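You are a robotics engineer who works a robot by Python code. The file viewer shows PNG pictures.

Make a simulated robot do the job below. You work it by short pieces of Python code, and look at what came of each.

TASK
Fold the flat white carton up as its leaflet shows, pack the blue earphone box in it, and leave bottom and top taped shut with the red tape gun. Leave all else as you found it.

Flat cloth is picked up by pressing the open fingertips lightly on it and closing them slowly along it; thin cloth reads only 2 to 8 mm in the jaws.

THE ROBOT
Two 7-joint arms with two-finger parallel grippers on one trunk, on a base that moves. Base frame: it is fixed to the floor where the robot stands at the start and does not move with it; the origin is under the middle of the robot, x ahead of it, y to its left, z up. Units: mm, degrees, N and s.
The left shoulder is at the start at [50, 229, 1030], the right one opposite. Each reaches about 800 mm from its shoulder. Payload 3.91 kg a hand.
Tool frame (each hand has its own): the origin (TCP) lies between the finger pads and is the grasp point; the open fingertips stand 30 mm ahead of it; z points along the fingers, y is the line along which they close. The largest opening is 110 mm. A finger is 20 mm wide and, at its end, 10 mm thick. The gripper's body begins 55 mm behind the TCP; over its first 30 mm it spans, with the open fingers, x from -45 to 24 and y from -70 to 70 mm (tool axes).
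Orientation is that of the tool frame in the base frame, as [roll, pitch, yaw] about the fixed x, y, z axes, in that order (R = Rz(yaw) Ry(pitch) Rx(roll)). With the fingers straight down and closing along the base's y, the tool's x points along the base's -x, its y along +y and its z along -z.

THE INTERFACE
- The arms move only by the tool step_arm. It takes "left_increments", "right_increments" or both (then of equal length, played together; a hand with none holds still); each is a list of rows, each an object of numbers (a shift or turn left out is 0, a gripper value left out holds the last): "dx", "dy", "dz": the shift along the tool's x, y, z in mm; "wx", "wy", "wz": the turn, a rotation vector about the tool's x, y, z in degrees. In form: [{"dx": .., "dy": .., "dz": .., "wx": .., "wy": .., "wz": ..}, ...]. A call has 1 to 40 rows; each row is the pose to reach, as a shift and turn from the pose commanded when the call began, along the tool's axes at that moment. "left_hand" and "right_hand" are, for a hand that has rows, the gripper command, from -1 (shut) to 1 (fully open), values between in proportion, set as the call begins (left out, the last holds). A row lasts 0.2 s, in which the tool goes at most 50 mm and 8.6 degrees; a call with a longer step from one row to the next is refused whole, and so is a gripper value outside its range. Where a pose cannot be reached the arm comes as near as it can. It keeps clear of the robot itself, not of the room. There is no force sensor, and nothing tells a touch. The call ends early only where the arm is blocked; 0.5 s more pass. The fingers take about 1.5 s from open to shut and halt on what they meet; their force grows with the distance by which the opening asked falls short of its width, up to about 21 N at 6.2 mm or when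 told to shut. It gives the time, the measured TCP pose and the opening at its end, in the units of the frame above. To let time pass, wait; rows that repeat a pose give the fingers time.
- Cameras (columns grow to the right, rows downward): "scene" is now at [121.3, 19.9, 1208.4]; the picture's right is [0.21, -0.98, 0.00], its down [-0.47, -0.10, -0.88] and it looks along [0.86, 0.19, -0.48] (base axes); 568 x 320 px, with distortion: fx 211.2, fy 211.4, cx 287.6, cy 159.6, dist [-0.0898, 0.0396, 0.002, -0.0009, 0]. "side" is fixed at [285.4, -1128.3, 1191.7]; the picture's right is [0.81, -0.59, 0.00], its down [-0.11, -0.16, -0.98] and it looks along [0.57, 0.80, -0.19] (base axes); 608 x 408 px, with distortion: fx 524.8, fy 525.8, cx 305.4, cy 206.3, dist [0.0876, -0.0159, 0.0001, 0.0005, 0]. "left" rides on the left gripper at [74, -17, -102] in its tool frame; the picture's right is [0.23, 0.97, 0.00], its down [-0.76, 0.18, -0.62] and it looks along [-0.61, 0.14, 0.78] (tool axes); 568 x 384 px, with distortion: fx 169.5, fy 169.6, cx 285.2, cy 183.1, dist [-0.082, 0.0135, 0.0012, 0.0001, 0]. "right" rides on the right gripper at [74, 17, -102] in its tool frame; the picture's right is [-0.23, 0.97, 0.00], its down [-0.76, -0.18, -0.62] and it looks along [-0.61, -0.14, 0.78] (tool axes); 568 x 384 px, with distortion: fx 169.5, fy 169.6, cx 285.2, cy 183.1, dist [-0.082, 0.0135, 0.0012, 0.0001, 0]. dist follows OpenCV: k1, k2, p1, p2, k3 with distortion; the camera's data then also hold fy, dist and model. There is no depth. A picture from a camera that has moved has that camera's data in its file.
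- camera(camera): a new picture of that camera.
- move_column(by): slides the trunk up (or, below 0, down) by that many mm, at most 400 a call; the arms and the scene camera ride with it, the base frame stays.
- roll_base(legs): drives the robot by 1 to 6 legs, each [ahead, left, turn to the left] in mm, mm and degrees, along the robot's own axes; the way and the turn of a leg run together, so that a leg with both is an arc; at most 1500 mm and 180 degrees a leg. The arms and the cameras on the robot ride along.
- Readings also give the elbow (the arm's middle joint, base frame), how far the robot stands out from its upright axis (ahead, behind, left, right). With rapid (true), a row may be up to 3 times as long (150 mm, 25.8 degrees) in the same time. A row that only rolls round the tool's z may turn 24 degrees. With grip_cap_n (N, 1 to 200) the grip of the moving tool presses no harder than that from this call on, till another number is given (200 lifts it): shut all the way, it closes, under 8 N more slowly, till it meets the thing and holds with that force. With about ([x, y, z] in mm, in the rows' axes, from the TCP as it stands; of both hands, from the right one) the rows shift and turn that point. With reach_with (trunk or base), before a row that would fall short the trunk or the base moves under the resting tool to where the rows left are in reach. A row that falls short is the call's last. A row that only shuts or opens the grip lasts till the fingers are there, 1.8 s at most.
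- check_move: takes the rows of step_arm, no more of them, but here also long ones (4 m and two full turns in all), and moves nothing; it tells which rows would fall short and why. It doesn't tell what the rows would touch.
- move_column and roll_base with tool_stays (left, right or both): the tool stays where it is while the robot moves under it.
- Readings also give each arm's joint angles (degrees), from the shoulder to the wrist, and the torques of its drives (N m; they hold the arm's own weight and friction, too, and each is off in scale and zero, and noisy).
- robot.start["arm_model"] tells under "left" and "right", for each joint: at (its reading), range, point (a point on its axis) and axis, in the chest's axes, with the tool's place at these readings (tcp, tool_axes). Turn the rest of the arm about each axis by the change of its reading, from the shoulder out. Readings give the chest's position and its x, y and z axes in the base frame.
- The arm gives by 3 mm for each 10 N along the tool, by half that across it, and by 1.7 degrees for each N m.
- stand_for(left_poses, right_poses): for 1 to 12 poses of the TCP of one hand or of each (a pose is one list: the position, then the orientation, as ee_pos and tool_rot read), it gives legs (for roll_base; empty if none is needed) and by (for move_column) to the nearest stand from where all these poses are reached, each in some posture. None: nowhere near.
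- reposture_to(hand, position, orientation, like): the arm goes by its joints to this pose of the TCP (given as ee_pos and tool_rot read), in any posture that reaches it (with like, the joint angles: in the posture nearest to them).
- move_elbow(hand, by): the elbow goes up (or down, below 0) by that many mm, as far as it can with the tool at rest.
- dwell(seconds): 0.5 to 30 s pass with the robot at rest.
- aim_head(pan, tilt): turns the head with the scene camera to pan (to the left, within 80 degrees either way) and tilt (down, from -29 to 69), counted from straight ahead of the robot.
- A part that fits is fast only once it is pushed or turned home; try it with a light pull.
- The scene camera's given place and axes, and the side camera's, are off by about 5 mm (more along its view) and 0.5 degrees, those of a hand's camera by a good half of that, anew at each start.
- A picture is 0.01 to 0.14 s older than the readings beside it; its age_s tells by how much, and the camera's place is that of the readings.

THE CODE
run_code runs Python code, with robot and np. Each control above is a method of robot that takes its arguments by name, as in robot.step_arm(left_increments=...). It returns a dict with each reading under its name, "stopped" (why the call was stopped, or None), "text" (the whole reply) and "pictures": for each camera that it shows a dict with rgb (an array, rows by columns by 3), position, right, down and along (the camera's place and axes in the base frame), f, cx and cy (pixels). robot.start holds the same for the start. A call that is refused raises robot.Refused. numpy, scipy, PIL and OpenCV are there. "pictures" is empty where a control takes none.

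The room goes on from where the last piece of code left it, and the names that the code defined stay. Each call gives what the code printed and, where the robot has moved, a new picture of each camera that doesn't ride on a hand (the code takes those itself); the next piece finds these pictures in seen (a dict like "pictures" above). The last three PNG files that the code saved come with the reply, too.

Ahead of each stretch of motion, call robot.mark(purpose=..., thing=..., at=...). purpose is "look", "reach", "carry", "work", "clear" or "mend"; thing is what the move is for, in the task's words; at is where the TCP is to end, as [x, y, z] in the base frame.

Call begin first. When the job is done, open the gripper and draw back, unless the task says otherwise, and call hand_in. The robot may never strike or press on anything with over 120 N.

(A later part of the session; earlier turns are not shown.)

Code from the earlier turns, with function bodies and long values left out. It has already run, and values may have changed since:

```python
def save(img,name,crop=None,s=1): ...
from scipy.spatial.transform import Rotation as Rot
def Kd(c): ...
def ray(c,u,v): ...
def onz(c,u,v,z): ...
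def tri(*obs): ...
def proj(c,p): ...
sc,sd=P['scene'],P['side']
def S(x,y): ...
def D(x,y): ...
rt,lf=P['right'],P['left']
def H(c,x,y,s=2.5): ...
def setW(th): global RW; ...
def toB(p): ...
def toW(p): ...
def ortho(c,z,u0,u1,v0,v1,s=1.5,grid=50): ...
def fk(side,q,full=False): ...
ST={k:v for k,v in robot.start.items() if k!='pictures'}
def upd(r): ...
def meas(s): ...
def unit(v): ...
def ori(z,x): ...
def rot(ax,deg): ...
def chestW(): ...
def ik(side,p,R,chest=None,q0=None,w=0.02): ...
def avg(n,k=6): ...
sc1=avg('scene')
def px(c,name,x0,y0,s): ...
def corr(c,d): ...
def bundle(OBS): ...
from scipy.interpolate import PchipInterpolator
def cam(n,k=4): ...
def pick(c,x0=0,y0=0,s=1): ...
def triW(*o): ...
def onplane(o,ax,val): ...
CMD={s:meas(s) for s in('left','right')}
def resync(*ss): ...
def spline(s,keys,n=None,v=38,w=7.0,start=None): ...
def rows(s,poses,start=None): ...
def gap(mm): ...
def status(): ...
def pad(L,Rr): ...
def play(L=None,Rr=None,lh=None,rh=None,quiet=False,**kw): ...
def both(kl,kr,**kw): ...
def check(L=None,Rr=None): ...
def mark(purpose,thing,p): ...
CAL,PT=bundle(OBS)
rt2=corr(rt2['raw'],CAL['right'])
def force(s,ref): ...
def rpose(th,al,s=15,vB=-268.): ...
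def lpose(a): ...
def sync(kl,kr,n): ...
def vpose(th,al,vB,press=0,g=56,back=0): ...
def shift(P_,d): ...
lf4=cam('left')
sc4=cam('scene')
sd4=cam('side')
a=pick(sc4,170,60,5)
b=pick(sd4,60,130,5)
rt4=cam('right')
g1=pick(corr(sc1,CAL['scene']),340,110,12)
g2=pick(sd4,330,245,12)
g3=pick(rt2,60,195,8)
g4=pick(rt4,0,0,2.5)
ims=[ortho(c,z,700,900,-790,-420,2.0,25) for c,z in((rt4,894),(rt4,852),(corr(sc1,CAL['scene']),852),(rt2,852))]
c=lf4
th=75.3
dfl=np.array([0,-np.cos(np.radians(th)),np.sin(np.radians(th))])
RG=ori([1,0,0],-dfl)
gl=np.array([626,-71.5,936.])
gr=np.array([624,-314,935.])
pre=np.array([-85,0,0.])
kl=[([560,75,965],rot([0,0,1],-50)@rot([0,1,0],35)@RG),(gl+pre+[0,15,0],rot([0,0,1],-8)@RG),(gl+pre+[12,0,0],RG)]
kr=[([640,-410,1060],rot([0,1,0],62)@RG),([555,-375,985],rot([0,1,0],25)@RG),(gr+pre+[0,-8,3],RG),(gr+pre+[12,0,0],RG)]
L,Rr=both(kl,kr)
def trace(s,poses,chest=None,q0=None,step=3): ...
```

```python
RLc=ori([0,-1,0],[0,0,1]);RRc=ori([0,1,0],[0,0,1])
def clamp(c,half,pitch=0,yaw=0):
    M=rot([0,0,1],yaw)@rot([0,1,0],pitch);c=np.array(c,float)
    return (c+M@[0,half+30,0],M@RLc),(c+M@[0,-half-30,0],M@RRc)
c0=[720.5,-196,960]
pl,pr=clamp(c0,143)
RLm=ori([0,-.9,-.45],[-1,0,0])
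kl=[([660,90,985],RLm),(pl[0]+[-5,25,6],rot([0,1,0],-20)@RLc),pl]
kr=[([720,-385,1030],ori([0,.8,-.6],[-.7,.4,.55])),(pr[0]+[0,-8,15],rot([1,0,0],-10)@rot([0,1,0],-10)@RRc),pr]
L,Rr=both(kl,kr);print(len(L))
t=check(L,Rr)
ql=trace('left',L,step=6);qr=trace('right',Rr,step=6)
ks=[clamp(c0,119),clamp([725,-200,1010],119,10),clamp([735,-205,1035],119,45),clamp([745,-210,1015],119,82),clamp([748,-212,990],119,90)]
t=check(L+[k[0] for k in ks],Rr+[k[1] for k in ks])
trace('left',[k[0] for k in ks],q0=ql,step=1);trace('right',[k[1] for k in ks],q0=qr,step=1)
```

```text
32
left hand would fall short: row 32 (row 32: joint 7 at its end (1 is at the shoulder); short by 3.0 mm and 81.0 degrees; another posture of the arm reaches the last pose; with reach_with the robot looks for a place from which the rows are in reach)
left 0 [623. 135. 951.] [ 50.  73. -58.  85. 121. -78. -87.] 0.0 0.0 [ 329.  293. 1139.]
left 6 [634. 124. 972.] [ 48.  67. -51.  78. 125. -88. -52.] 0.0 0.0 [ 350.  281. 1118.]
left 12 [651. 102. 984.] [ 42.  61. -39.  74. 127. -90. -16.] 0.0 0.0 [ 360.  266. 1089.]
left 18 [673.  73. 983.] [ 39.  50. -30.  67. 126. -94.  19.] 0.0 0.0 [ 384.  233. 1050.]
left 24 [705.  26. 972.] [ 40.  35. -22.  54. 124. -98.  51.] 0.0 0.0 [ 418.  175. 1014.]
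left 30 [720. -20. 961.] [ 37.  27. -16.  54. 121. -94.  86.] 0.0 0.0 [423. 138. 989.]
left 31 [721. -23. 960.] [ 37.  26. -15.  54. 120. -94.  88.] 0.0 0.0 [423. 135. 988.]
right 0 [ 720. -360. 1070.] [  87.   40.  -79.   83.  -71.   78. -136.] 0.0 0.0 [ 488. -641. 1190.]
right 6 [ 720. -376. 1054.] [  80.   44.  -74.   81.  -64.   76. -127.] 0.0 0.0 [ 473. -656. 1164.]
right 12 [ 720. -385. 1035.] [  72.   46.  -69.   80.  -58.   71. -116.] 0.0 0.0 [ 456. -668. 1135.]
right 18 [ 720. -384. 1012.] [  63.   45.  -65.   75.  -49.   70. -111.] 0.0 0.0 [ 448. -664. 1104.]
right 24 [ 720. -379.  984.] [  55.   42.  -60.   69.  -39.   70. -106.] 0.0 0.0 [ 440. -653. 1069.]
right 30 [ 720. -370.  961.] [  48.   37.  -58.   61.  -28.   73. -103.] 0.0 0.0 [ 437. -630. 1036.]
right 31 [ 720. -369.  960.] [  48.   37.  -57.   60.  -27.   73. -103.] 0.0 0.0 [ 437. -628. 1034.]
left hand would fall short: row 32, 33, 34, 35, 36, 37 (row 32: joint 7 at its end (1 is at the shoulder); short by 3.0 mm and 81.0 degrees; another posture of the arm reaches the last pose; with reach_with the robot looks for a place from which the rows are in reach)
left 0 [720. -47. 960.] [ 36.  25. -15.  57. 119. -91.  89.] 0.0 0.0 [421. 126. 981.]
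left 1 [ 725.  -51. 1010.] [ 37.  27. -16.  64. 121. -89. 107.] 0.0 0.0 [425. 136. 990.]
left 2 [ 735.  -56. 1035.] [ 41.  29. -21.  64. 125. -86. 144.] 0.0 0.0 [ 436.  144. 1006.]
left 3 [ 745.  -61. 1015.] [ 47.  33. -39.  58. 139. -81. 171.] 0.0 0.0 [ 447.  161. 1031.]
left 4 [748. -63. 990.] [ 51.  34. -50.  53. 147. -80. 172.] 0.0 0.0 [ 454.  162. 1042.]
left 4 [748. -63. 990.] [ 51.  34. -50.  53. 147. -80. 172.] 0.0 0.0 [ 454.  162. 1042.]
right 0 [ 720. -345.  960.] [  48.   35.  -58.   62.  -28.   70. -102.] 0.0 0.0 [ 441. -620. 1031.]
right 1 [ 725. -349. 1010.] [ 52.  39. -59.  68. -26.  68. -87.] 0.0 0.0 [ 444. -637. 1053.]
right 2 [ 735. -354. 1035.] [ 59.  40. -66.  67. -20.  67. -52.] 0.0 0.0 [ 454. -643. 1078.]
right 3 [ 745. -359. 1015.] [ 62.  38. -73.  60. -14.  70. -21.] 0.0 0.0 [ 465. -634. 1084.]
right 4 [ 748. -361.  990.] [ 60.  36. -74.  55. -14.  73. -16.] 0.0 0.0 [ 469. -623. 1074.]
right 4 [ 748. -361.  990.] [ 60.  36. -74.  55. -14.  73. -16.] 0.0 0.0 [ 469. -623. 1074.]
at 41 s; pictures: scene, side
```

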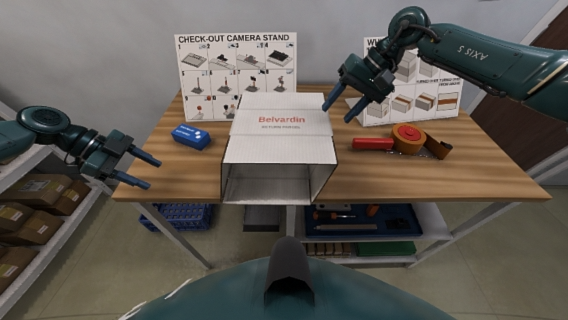

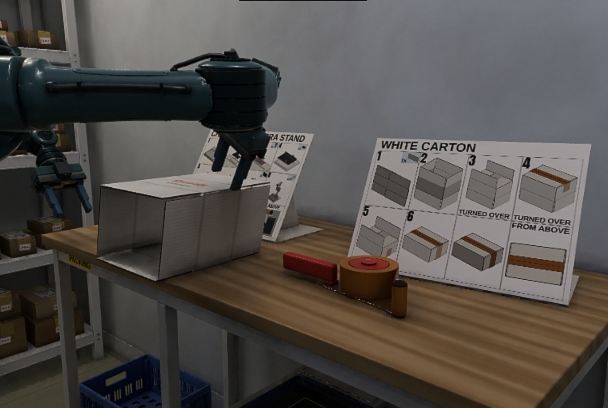

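```python
def rows(s,poses,start=None):
    p0,R0_=start or CMD[s];out=[];prev=np.zeros(3)
    for p,R in poses:
        d=R0_.T@(np.array(p)-p0);wv=np.degrees(Rot.from_matrix(R0_.T@R).as_rotvec());n=np.linalg.norm(wv)
        if n>1:
            alt=wv*(n-360)/n
            if np.linalg.norm(alt-prev)<np.linalg.norm(wv-prev):wv=alt
        prev=wv
        out.append(dict(zip(('dx','dy','dz','wx','wy','wz'),[round(float(x),3) for x in np.r_[d,wv]])))
    return out
RLc=ori([0,-1,0],[-1,0,0]);RRc=ori([0,1,0],[-1,0,0])
c0=[720.5,-198,958]
pl,pr=clamp(c0,146,yaw=-.5)
kl=[([675,70,975],ori([0,-.94,-.34],[-.8,.2,-.55])),pl]
kr=[([720,-388,1025],rot([1,0,0],-33)@RRc),([720,-384,978],rot([1,0,0],-10)@RRc),pr]
L,Rr=both(kl,kr);print(len(L))
ks=[clamp(c0,119),clamp([725,-200,1010],119,10),clamp([735,-205,1035],119,45),clamp([745,-210,1015],119,82),clamp([748,-212,990],119,90)]
t=check(L+[k[0] for k in ks],Rr+[k[1] for k in ks])
if 'every row' in t:
    mark('reach','flat white carton',pr[0])
    play(L,Rr)
    rt5=cam('right');lf5=cam('left')
    save(rt5['rgb'],'a.png',None,2);save(lf5['rgb'],'b.png',None,2)
```

```text
18
right hand would fall short: row 17, 18, 19 (row 17: joint 7 at its end (1 is at the shoulder); short by 5.0 mm and 2.0 degrees; another posture of the arm reaches the last pose; with reach_with the robot looks for a place from which the rows are in reach)
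at 41 s; pictures: scene, side
```

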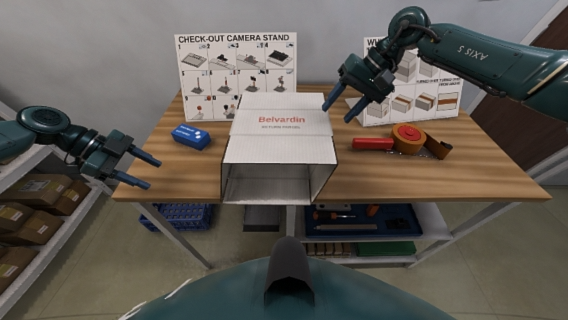

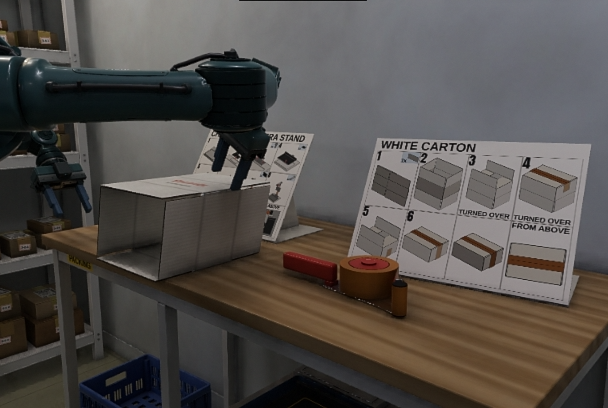

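```python
RRc=ori([0,1,0],[0,0,1])
pl,pr=clamp(c0,146,yaw=-.5)
kr=[([720,-388,1030],ori([0,.8,-.6],[-.7,.4,.55])),(pr[0]+[0,-8,18],rot([1,0,0],-10)@rot([0,1,0],-10)@RRc),pr]
L,Rr=both(kl,kr,w=7.6);print(len(L))
ks=[clamp(c0,119),clamp([725,-200,1010],119,10),clamp([735,-205,1035],119,45),clamp([745,-210,1015],119,82),clamp([748,-212,990],119,90)]
t=check(L+[k[0] for k in ks],Rr+[k[1] for k in ks])
if 'every row' in t:
    mark('reach','flat white carton',pr[0])
    play(L,Rr)
    rt5=cam('right');lf5=cam('left')
    save(rt5['rgb'],'a.png',None,2);save(lf5['rgb'],'b.png',None,2)
```

```text
18
every row is in reach
left tcp [722.9 -23.2 956.6] off [ 0.9 -1.2 -1.4] rot off [-0.  -0.1  0.1] gap 59.8 q [44, 36, -44, 51, 144, -86, -11] elb [ 431.  169. 1027.]
right tcp [ 717.8 -375.7  959.1] off [-1.1 -1.7  1.1] rot off [-1.2  0.2 -0.3] gap 56.2 q [54, 40, -72, 62, -15, 70, -109] elb [ 441. -647. 1062.]
at 45 s; pictures: scene, side, a.png, b.png
```

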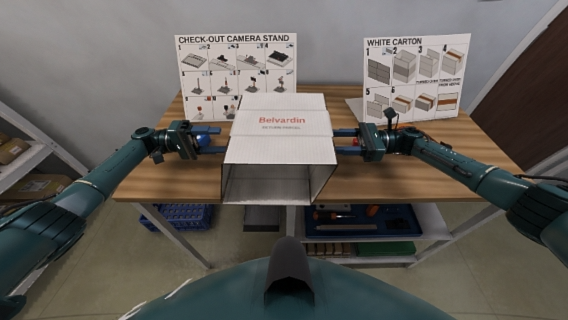

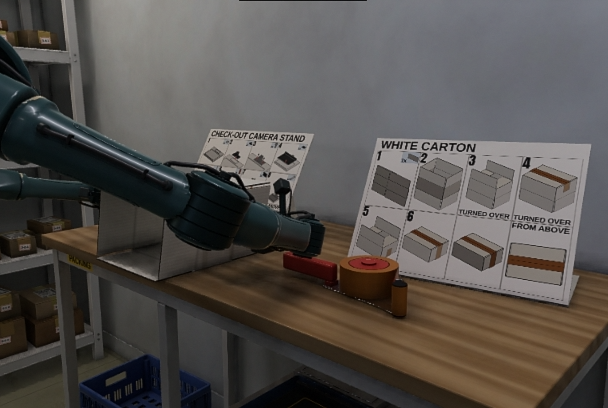

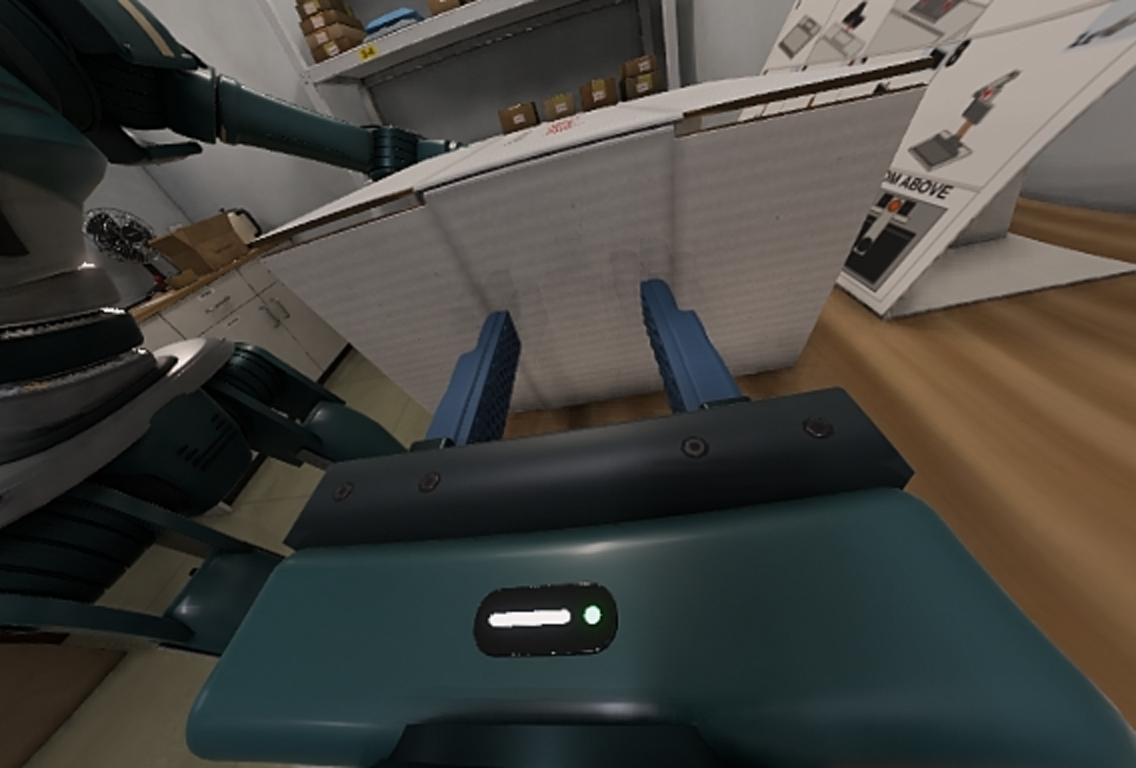

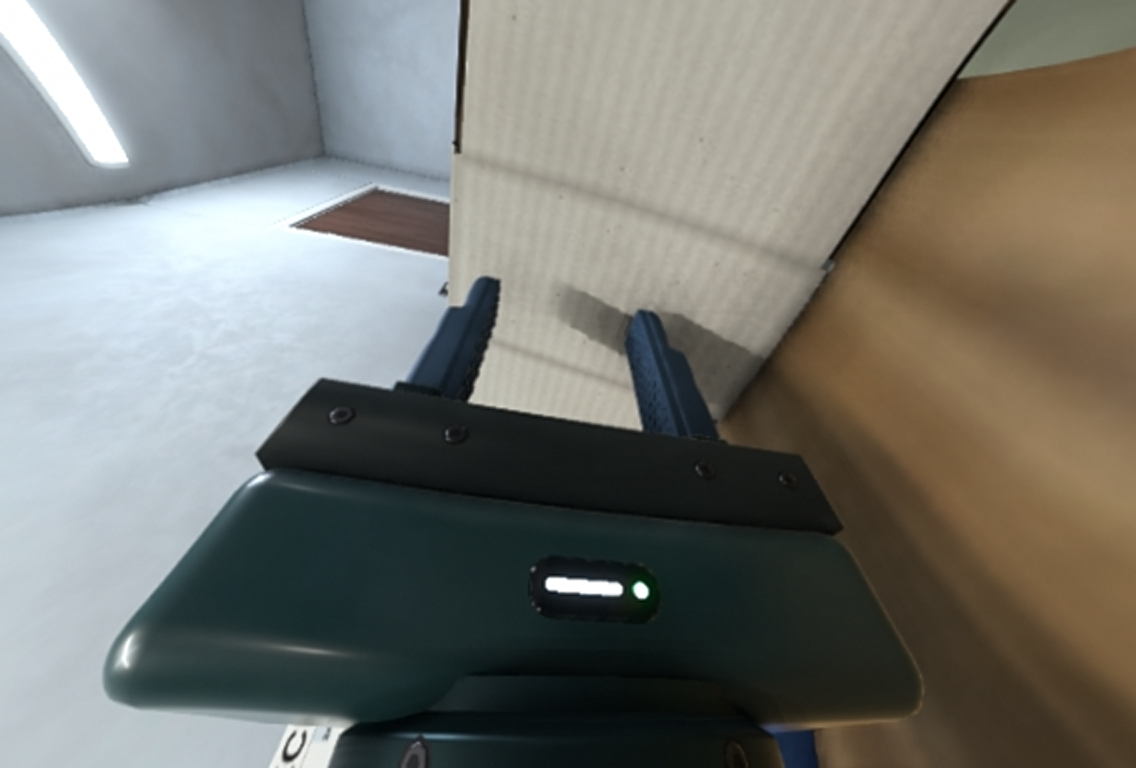

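```python
def blend(*ss,k=.7):
    for s in ss or('left','right'):
        p,R=meas(s);p0,R0_=CMD[s]
        CMD[s]=(p0+k*(p-p0),Rot.from_rotvec(Rot.from_matrix(R@R0_.T).as_rotvec()).as_matrix()@R0_)
blend()
tl0,tr0=ST['left_joint torques'],ST['right_joint torques']
pl,pr=clamp([720.5,-194,958],119,yaw=-.5)
mark('reach','flat white carton',pr[0])
play(*both([pl],[pr],v=7))
print(force('left',tl0),force('right',tr0))
sc4=cam('scene');save(sc4['rgb'],'b.png',(170,60,390,215),5)
```

```text
left tcp [722.2 -39.  957.6] off [ 0.4  6.  -0.4] rot off [ 0.2 -0.1  0.2] gap 59.2 q [44, 35, -44, 54, 143, -84, -10] elb [ 432.  168. 1022.]
right tcp [ 720.6 -347.2  957.4] off [ 1.4 -4.2 -0.6] rot off [ 0.1  0.  -0.1] gap 56.1 q [54, 37, -72, 62, -15, 68, -109] elb [ 448. -630. 1054.]
[ 0.6 10.2  2.1] [ 1.7 -8.1  2. ]
at 47 s; pictures: scene, side, b.png
```

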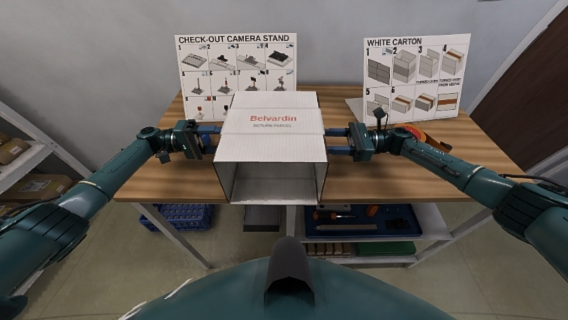

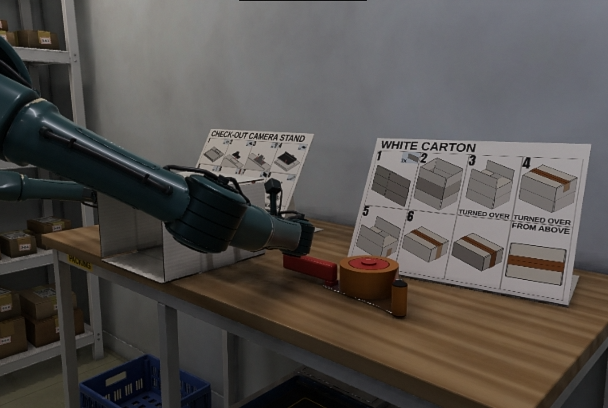

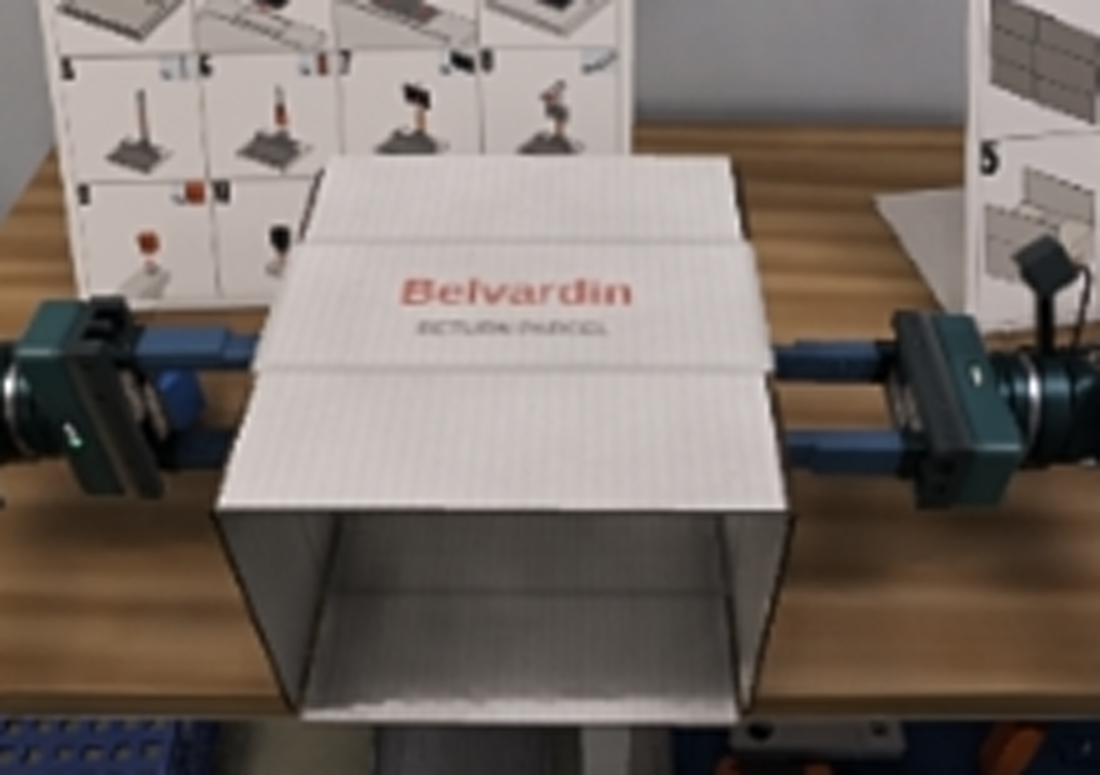

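```python
def clamp_path(keys,n,start):
    """keys: (u,v,z,half,pitch,yaw); n: rows for each stretch"""
    K=np.array([start]+keys,float);t=np.r_[0,np.cumsum(n)];V=PchipInterpolator(t,K)(np.arange(1,t[-1]+1))
    P_=[clamp(x[:3],x[3],x[4],x[5]) for x in V];return [p[0] for p in P_],[p[1] for p in P_]
st=[720.5,-194,958,119,0,-.5]
keys=[[724,-196,985,119,2,-.5],[735,-203,1025,119,17,0],[748,-213,1040,119,45,0],[760,-223,1025,119,76,0],[765,-228,997,119,90,0],[765,-228,985,119,90,0]]
L,Rr=clamp_path(keys,[3,3,4,4,3,3],st)
for x in PchipInterpolator(np.r_[0,np.cumsum([3,3,4,4,3,3])],np.array([st]+keys,float))(np.arange(1,21)):
    a=np.radians(x[4]);print(round(x[2]-134*np.sin(a)-108*np.cos(a)-850),end=' ')
t=check(L,Rr)
if 'every row' in t:
    mark('carry','flat white carton',Rr[-1][0])
    play(L,Rr)
    sc4=cam('scene');sd4=cam('side')
    save(sd4['rgb'],'a.png',(60,100,300,290),5)
    save(sc4['rgb'],'b.png',(170,40,410,215),5)
```

```text
7 15 22 29 33 33 29 25 21 19 17 16 17 19 19 17 13 8 3 1 every row is in reach
left tcp [764.9 -75.6 985.7] off [-0.1  3.4  0.7] rot off [-0.1  0.1  0. ] gap 59.5 q [52, 28, -44, 45, 140, -84, 82] elb [ 469.  131. 1040.]
right tcp [ 764.8 -381.6  986.8] off [-0.2 -4.6  1.8] rot off [ 0.2 -0.2 -0.2] gap 54.9 q [67, 33, -89, 44, -1, 79, -22] elb [ 490. -609. 1098.]
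at 51 s; pictures: scene, side, a.png, b.png
```

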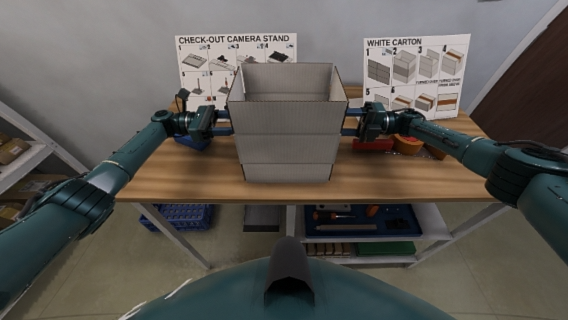

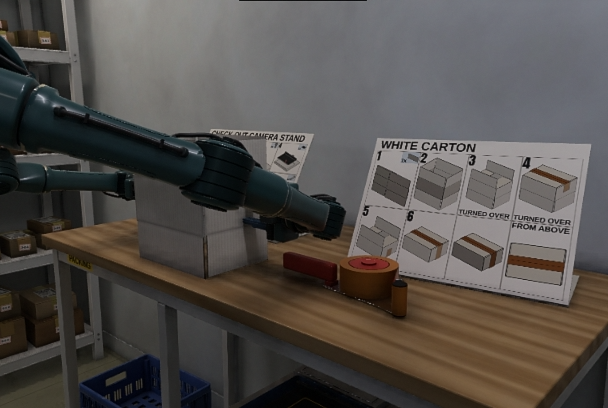

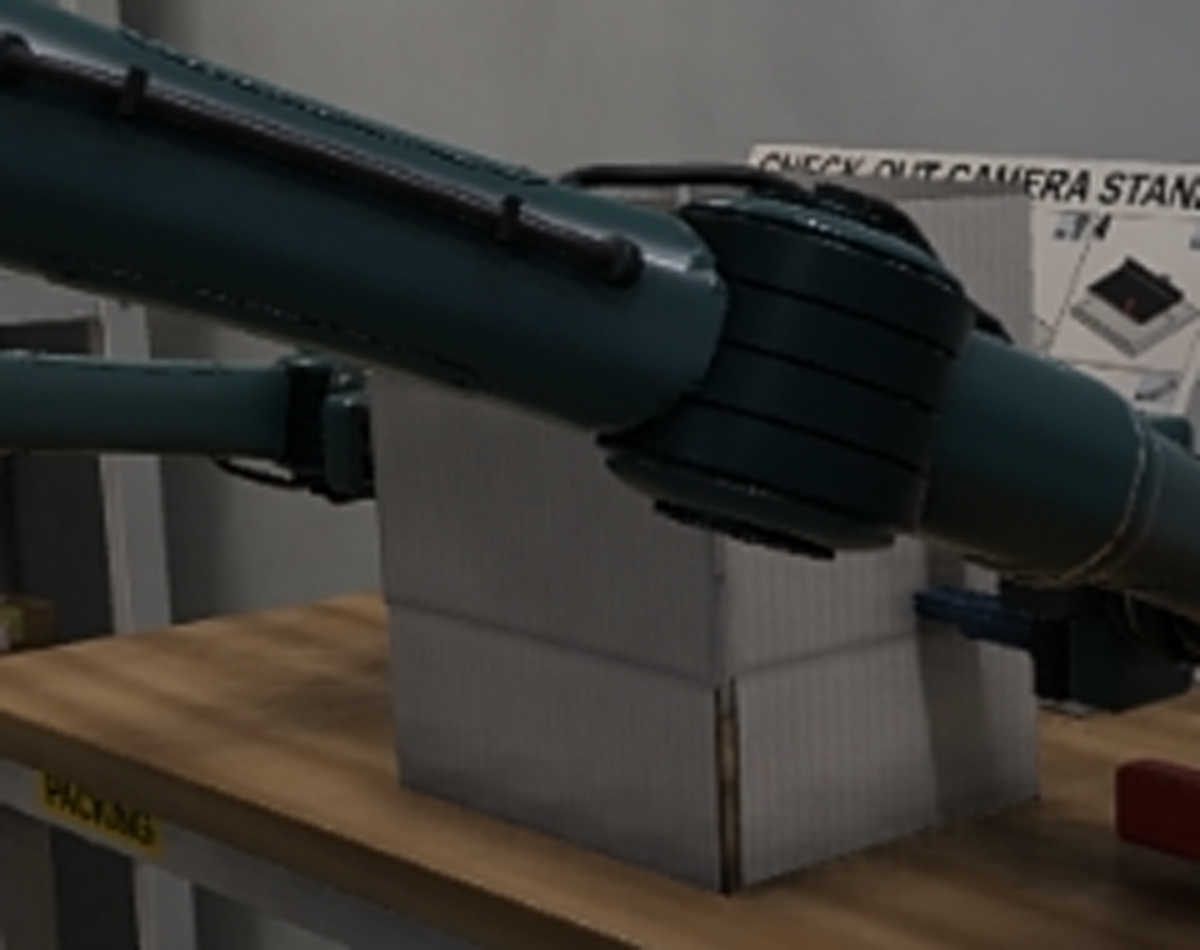

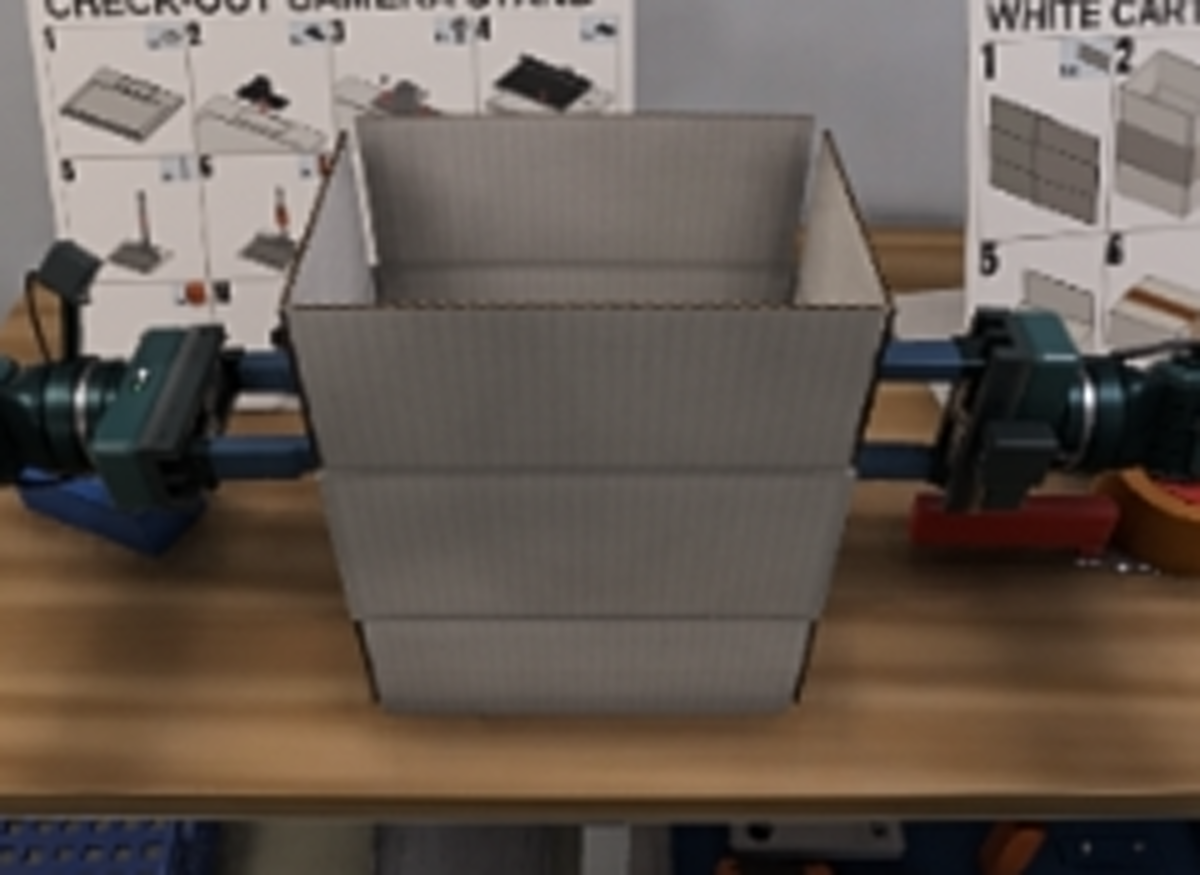

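```python
a=pick(sc4,170,40,5)
for xy in[(291,308),(887,306),(357,117),(813,116),(283,302),(344,132),(892,300),(826,132)]: print(onplane(a(*xy),2,1118.5))
print('near bottom',onplane(a(382,712),2,850),onplane(a(795,712),2,850))
print('hinge',onplane(a(322,470),0,657),onplane(a(852,470),0,657),onplane(a(590,617),0,657),onplane(a(590,307),0,658.5))
def fpose(hinge,inw,phi,lam,r,xdir,off=0.,pitch=10,lat=0.):
    """shut fingertip on a flap. hinge: point; inw: horizontal inward direction; phi: fold angle; lam: lean outward"""
    inw=unit(inw);up=np.array([0,0,1.]);ph,la=np.radians([phi,lam])
    f=inw*np.sin(ph)+up*np.cos(ph);n=-inw*np.cos(ph)+up*np.sin(ph)
    t=inw*np.sin(la)-up*np.cos(la);xd=unit(xdir)
    t=t*np.cos(np.radians(pitch))+xd*np.sin(np.radians(pitch))
    R=ori(t,xd)
    cs=[R@np.array([sx*8,sy*6,-4.]) for sx in(-1,1) for sy in(-1,1)]
    m=min(c@n for c in cs)-4
    T=np.array(hinge,float)+f*r+n*(2.5+off-m)+xd*lat
    return T-30*R[:,2],R
cu,cv,zh=745,-228.5,1036
HL=[cu,cv+121,zh];HR=[cu,cv-121,zh]
FL=lambda phi,lam,r,off=0,pitch=10:fpose(HL,[0,-1,0],phi,lam,r,[-1,0,0],off,pitch)
FR=lambda phi,lam,r,off=0,pitch=10:fpose(HR,[0,1,0],phi,lam,r,[1,0,0],off,pitch)
pl,pr=clamp([765,-228,990],146,90)
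kl=[pl,(np.array([757,-35,1050.]),rot([1,0,0],12)@rot([0,1,0],45)@RLc),FL(0,62,60,22,0)]
kr=[pr,(np.array([757,-420,1050.]),rot([1,0,0],-12)@pr[1]),FR(0,62,60,22,0)]
L,Rr=sync(kl,kr,[3,7,7])
fk_=[(0,60,60,0,0),(30,52,60,0,3),(60,40,60,0,6),(90,28,58,0,10),(115,23,56,0,10),(135,20,55,0,10)]
L2,R2=[FL(*k) for k in fk_],[FR(*k) for k in fk_]
for x,y in zip(L2,R2):print(x[0].round(0),y[0].round(0))
t=check(L+L2,Rr+R2)
```

```text
[ 662.3 -111.4 1118.5]
[ 663.1 -348.1 1118.5]
[ 838.9 -110.8 1118.5]
[ 839.5 -345.2 1118.5]
[ 666.7 -107.3 1118.5]
[ 821.4 -107.  1118.5]
[ 667.5 -351.1 1118.5]
[ 820.7 -349.  1118.5]
near bottom [ 658.4 -108.9  850. ] [ 657.6 -348.9  850. ]
hinge [ 657.  -109.7 1037.6] [ 657.  -347.6 1037. ] [ 657.  -229.8  935.9] [ 658.5 -229.9 1120.2]
[ 745.  -75. 1111.] [ 745. -382. 1111.]
[ 747. -111. 1108.] [ 743. -346. 1108.]
[ 748. -138. 1093.] [ 742. -319. 1093.]
[ 750. -152. 1069.] [ 740. -305. 1069.]
[ 750. -151. 1048.] [ 740. -306. 1048.]
[ 750. -144. 1033.] [ 740. -313. 1033.]
every row is in reach
at 51 s; pictures: scene, side
```

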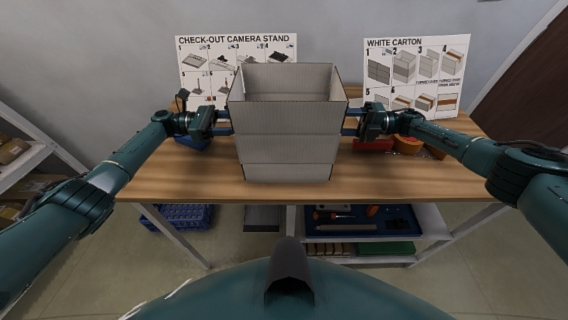

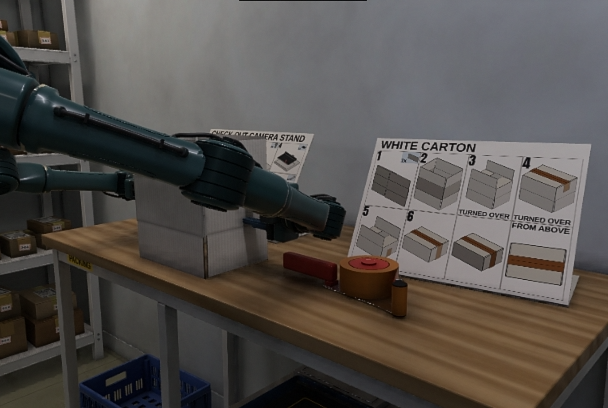

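```python
mark('reach','short bottom flaps of the carton',Rr[-1][0])
play(L,Rr,lh=0,rh=0)
sc4=cam('scene');sd4=cam('side')
save(sc4['rgb'],'b.png',(170,20,410,215),5)
```

```text
left tcp [ 745.2  -53.5 1109.2] off [ 0.2 -0.3 -0.9] rot off [ 0.   0.2 -0.3] gap 0.2 q [64, 39, -42, 72, 117, -85, 27] elb [ 470.  184. 1105.]
right tcp [ 744.6 -404.6 1109.3] off [-0.4 -0.8 -0.8] rot off [ 0.1 -0.2  0. ] gap 0.0 q [96, 47, -101, 72, -22, 67, 6] elb [ 458. -675. 1224.]
at 55 s; pictures: scene, side, b.png
```

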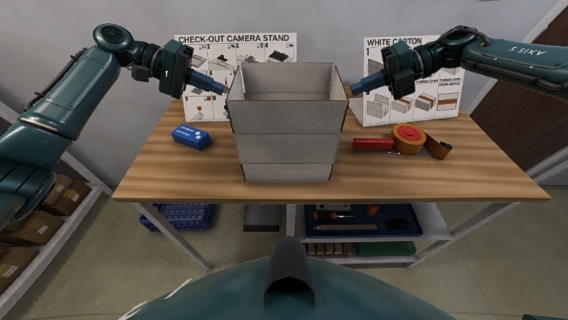

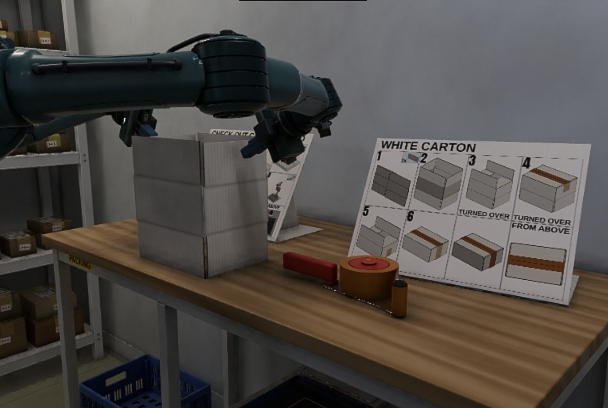

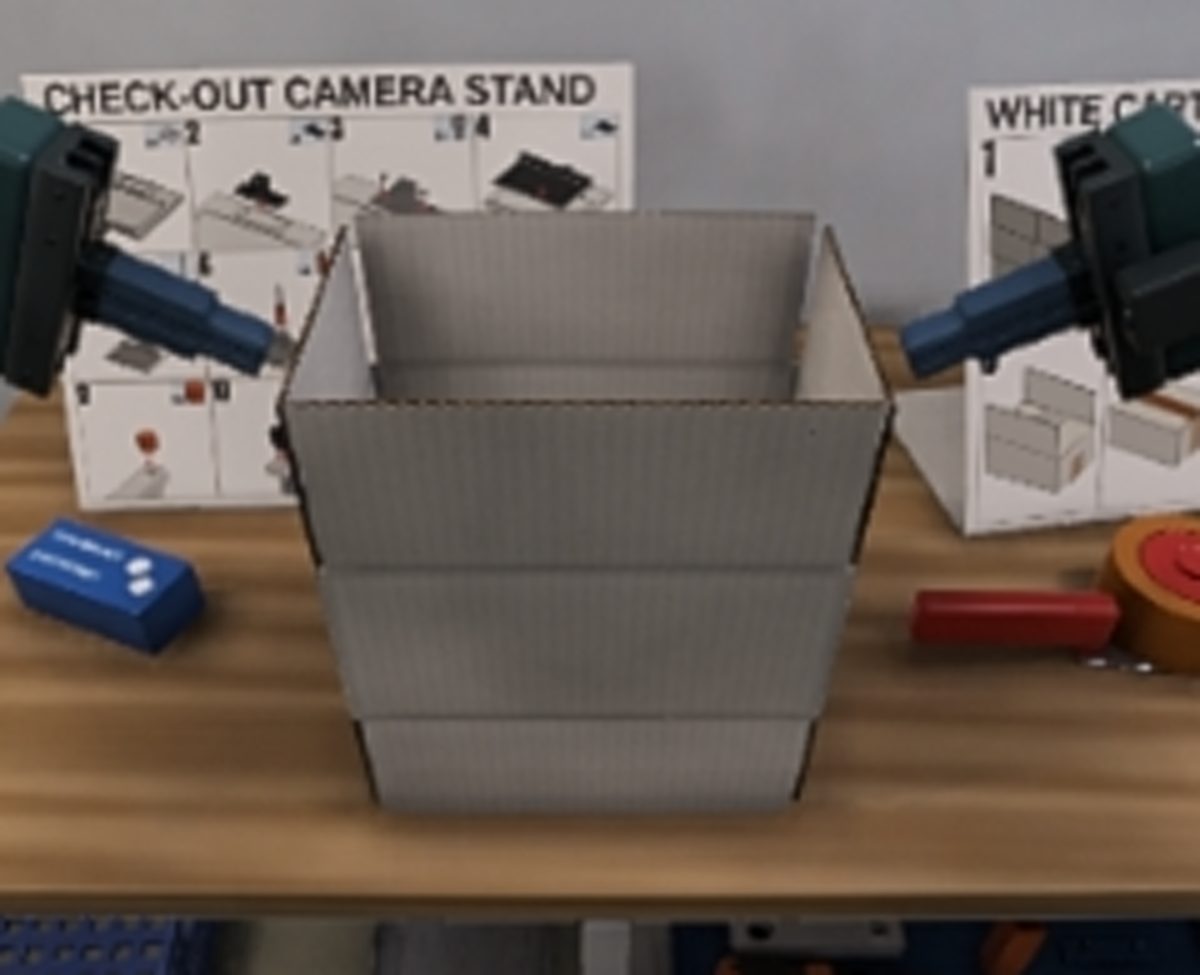

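```python
zh=1037;HL=[cu,cv+121,zh];HR=[cu,cv-121,zh]
L2,R2=[FL(*k) for k in fk_],[FR(*k) for k in fk_]
mark('work','short bottom flaps of the carton',R2[-1][0])
L,Rr=sync(L2,R2,[2,4,4,4,4,4])
play(L[:14],Rr[:14])
sc4=cam('scene');sd4=cam('side');lf4=cam('left')
save(sc4['rgb'],'b.png',(170,20,410,215),5)
save(lf4['rgb'],'c.png',None,2)
```

```text
left tcp [ 750.2 -154.6 1072.9] off [-0.  -3.   2.7] rot off [-0.   0.1 -0.2] gap 0.2 q [80, 19, -61, 59, 97, -98, 38] elb [ 536.   85. 1160.]
right tcp [ 738.6 -303.4 1074. ] off [-1.2  1.9  3.8] rot off [ 0.3 -0.5  0.2] gap 0.0 q [117, 28, -124, 86, -49, 46, 41] elb [ 494. -593. 1317.]
at 58 s; pictures: scene, side, b.png, c.png
```

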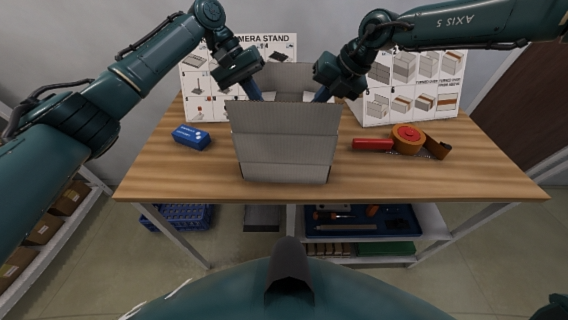

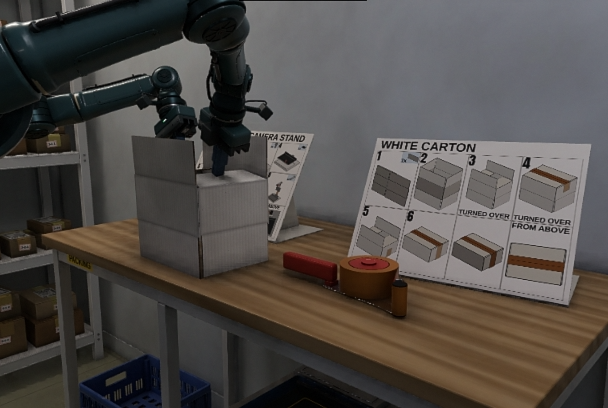

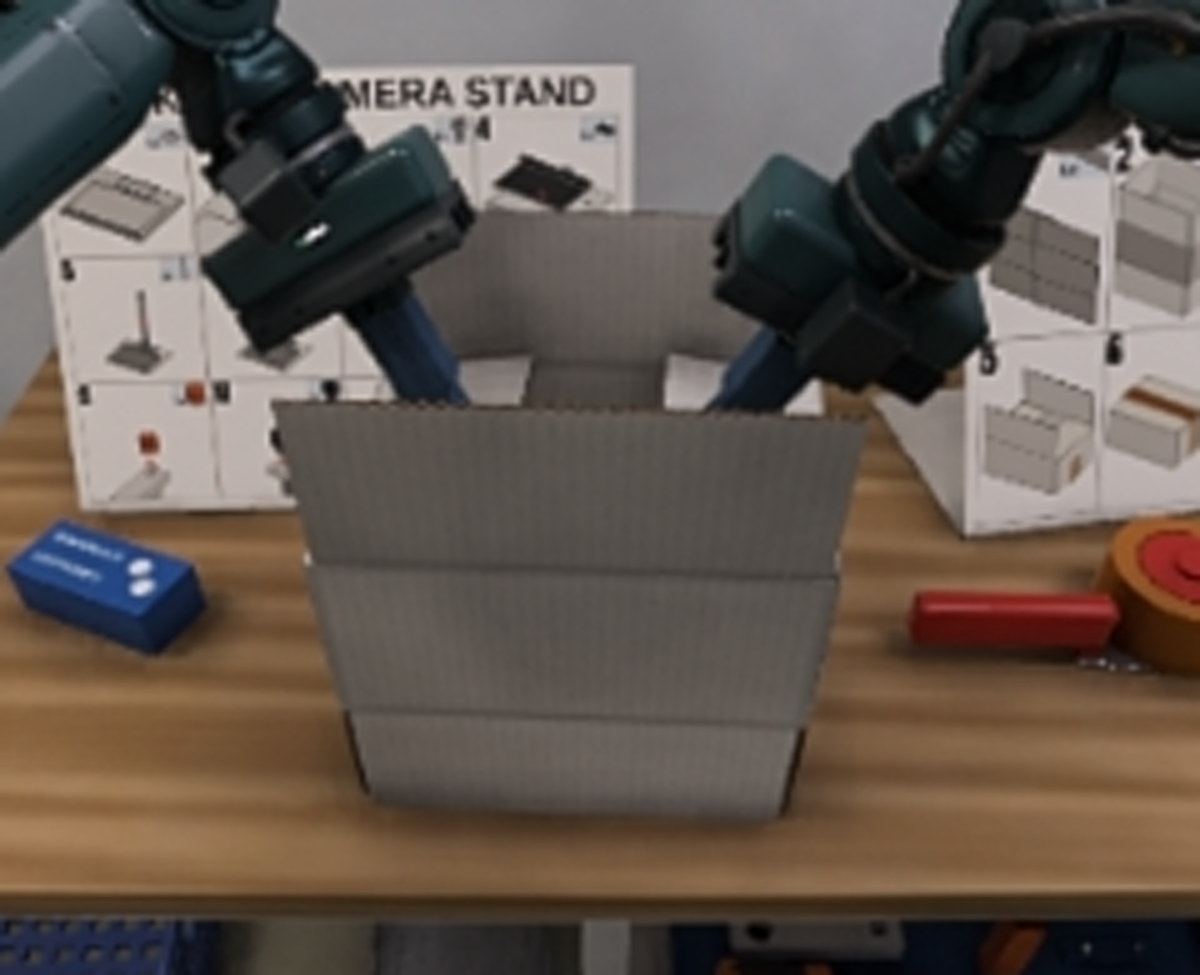

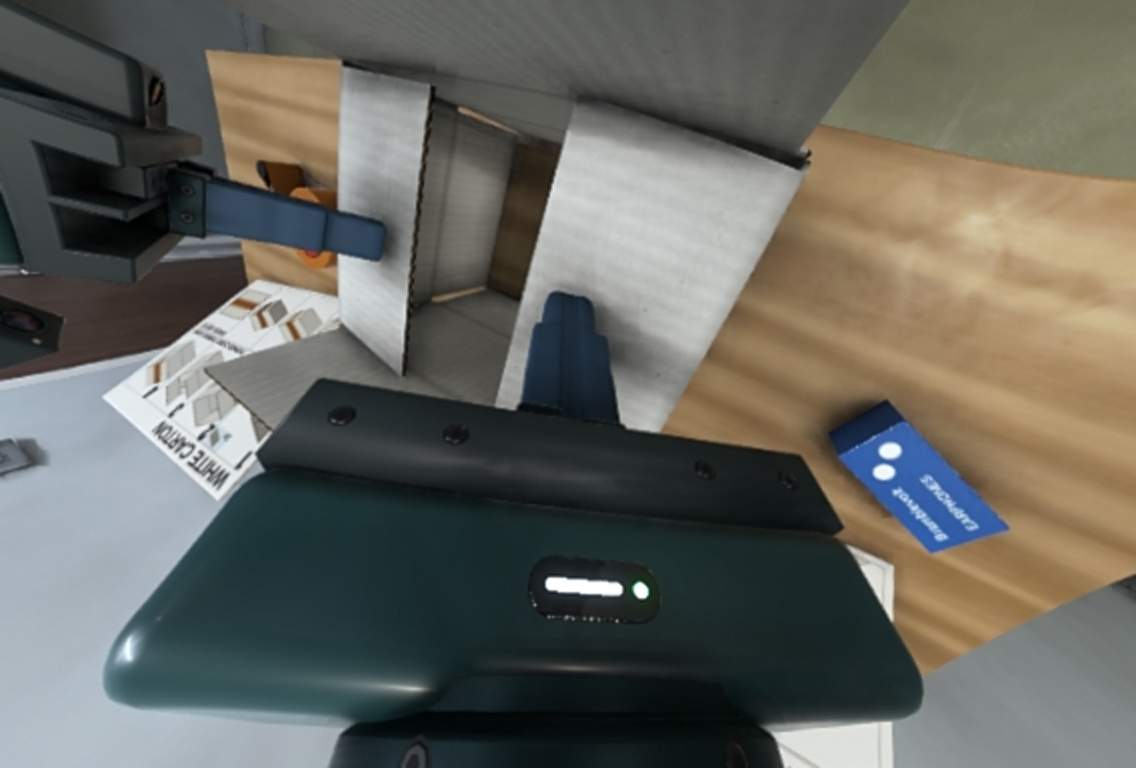

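```python
tl1,tr1=ST['left_joint torques'],ST['right_joint torques']
play(L[14:16],Rr[14:16])
print(force('left',tl1),force('right',tr1))
dz=max(meas(s)[0][2]-CMD[s][0][2] for s in('left','right'))
if dz<7:
    play(L[16:19],Rr[16:19]);print(force('left',tl1),force('right',tr1))
lf4=cam('left');save(lf4['rgb'],'c.png',None,2)
```

```text
left tcp [ 749.6 -154.1 1061.4] off [-0.6 -2.7  2.4] rot off [-0.4 -0.1 -0.1] gap 0.2 q [80, 19, -62, 60, 96, -97, 39] elb [ 537.   84. 1159.]
right tcp [ 738.3 -303.6 1060. ] off [-1.5  2.1  1. ] rot off [ 0.6 -0.1  0.2] gap 0.0 q [116, 27, -125, 86, -50, 45, 42] elb [ 498. -583. 1318.]
[ 2.3 -2.1 -1.3] [-0.7  4.1 -2.5]
left tcp [ 749.3 -152.5 1046.7] off [-0.9 -2.7  2.1] rot off [-0.2  0.1 -0.4] gap 0.2 q [80, 18, -64, 59, 94, -98, 39] elb [ 538.   77. 1158.]
right tcp [ 738.4 -305.2 1045.8] off [-1.4  2.   1.2] rot off [0.4 0.  0.4] gap 0.0 q [116, 25, -127, 86, -52, 46, 43] elb [ 499. -573. 1319.]
[ 1.3 -1.9 -3.4] [-1.   2.3 -1.3]
at 60 s; pictures: scene, side, c.png
```

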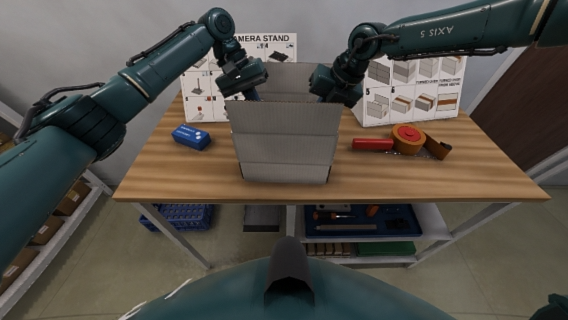

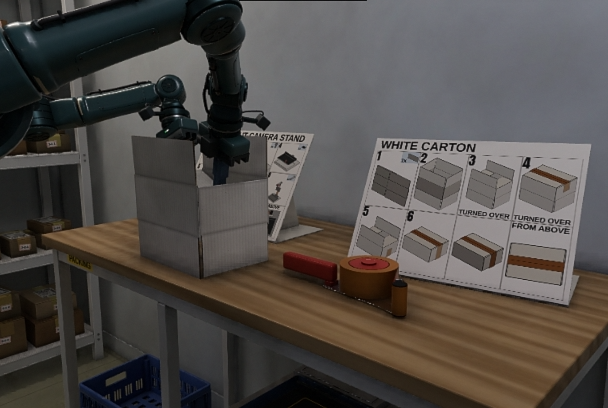

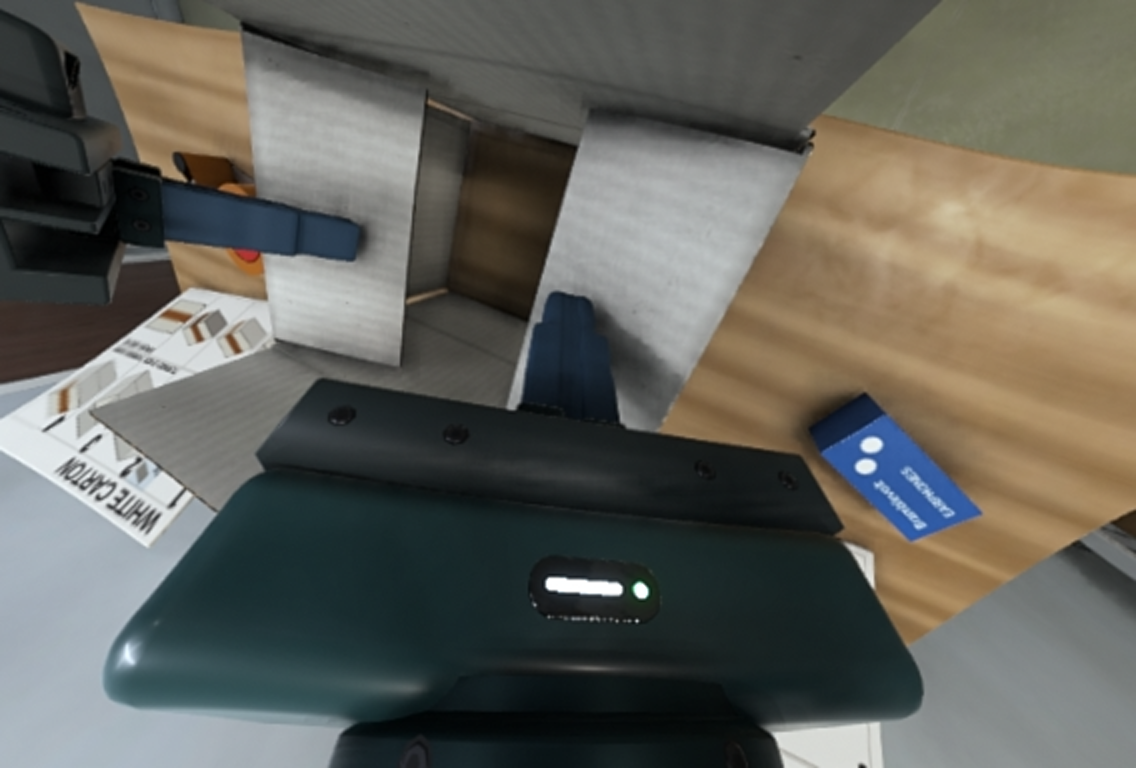

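```python
L,Rr=sync([FL(130,21,55),FL(140,18,54)],[FR(130,21,55),FR(140,18,54)],[2,3])
play(L,Rr);print(force('left',tl1),force('right',tr1))
lf4=cam('left');save(lf4['rgb'],'c.png',None,2)
```

```text
left tcp [ 750.3 -143.9 1031.3] off [ 0.1 -2.3  0.4] rot off [-0.4 -0.2 -0.2] gap 0.2 q [80, 18, -68, 59, 93, -97, 39] elb [ 537.   82. 1156.]
right tcp [ 739.3 -312.7 1031.2] off [-0.5  2.7  0.3] rot off [ 0.8 -0.1  0.3] gap 0.0 q [116, 24, -128, 86, -56, 47, 46] elb [ 504. -568. 1314.]
[-0.2 -3.  -4.1] [ 2.8  5.8 -6.1]
at 61 s; pictures: scene, side, c.png
```

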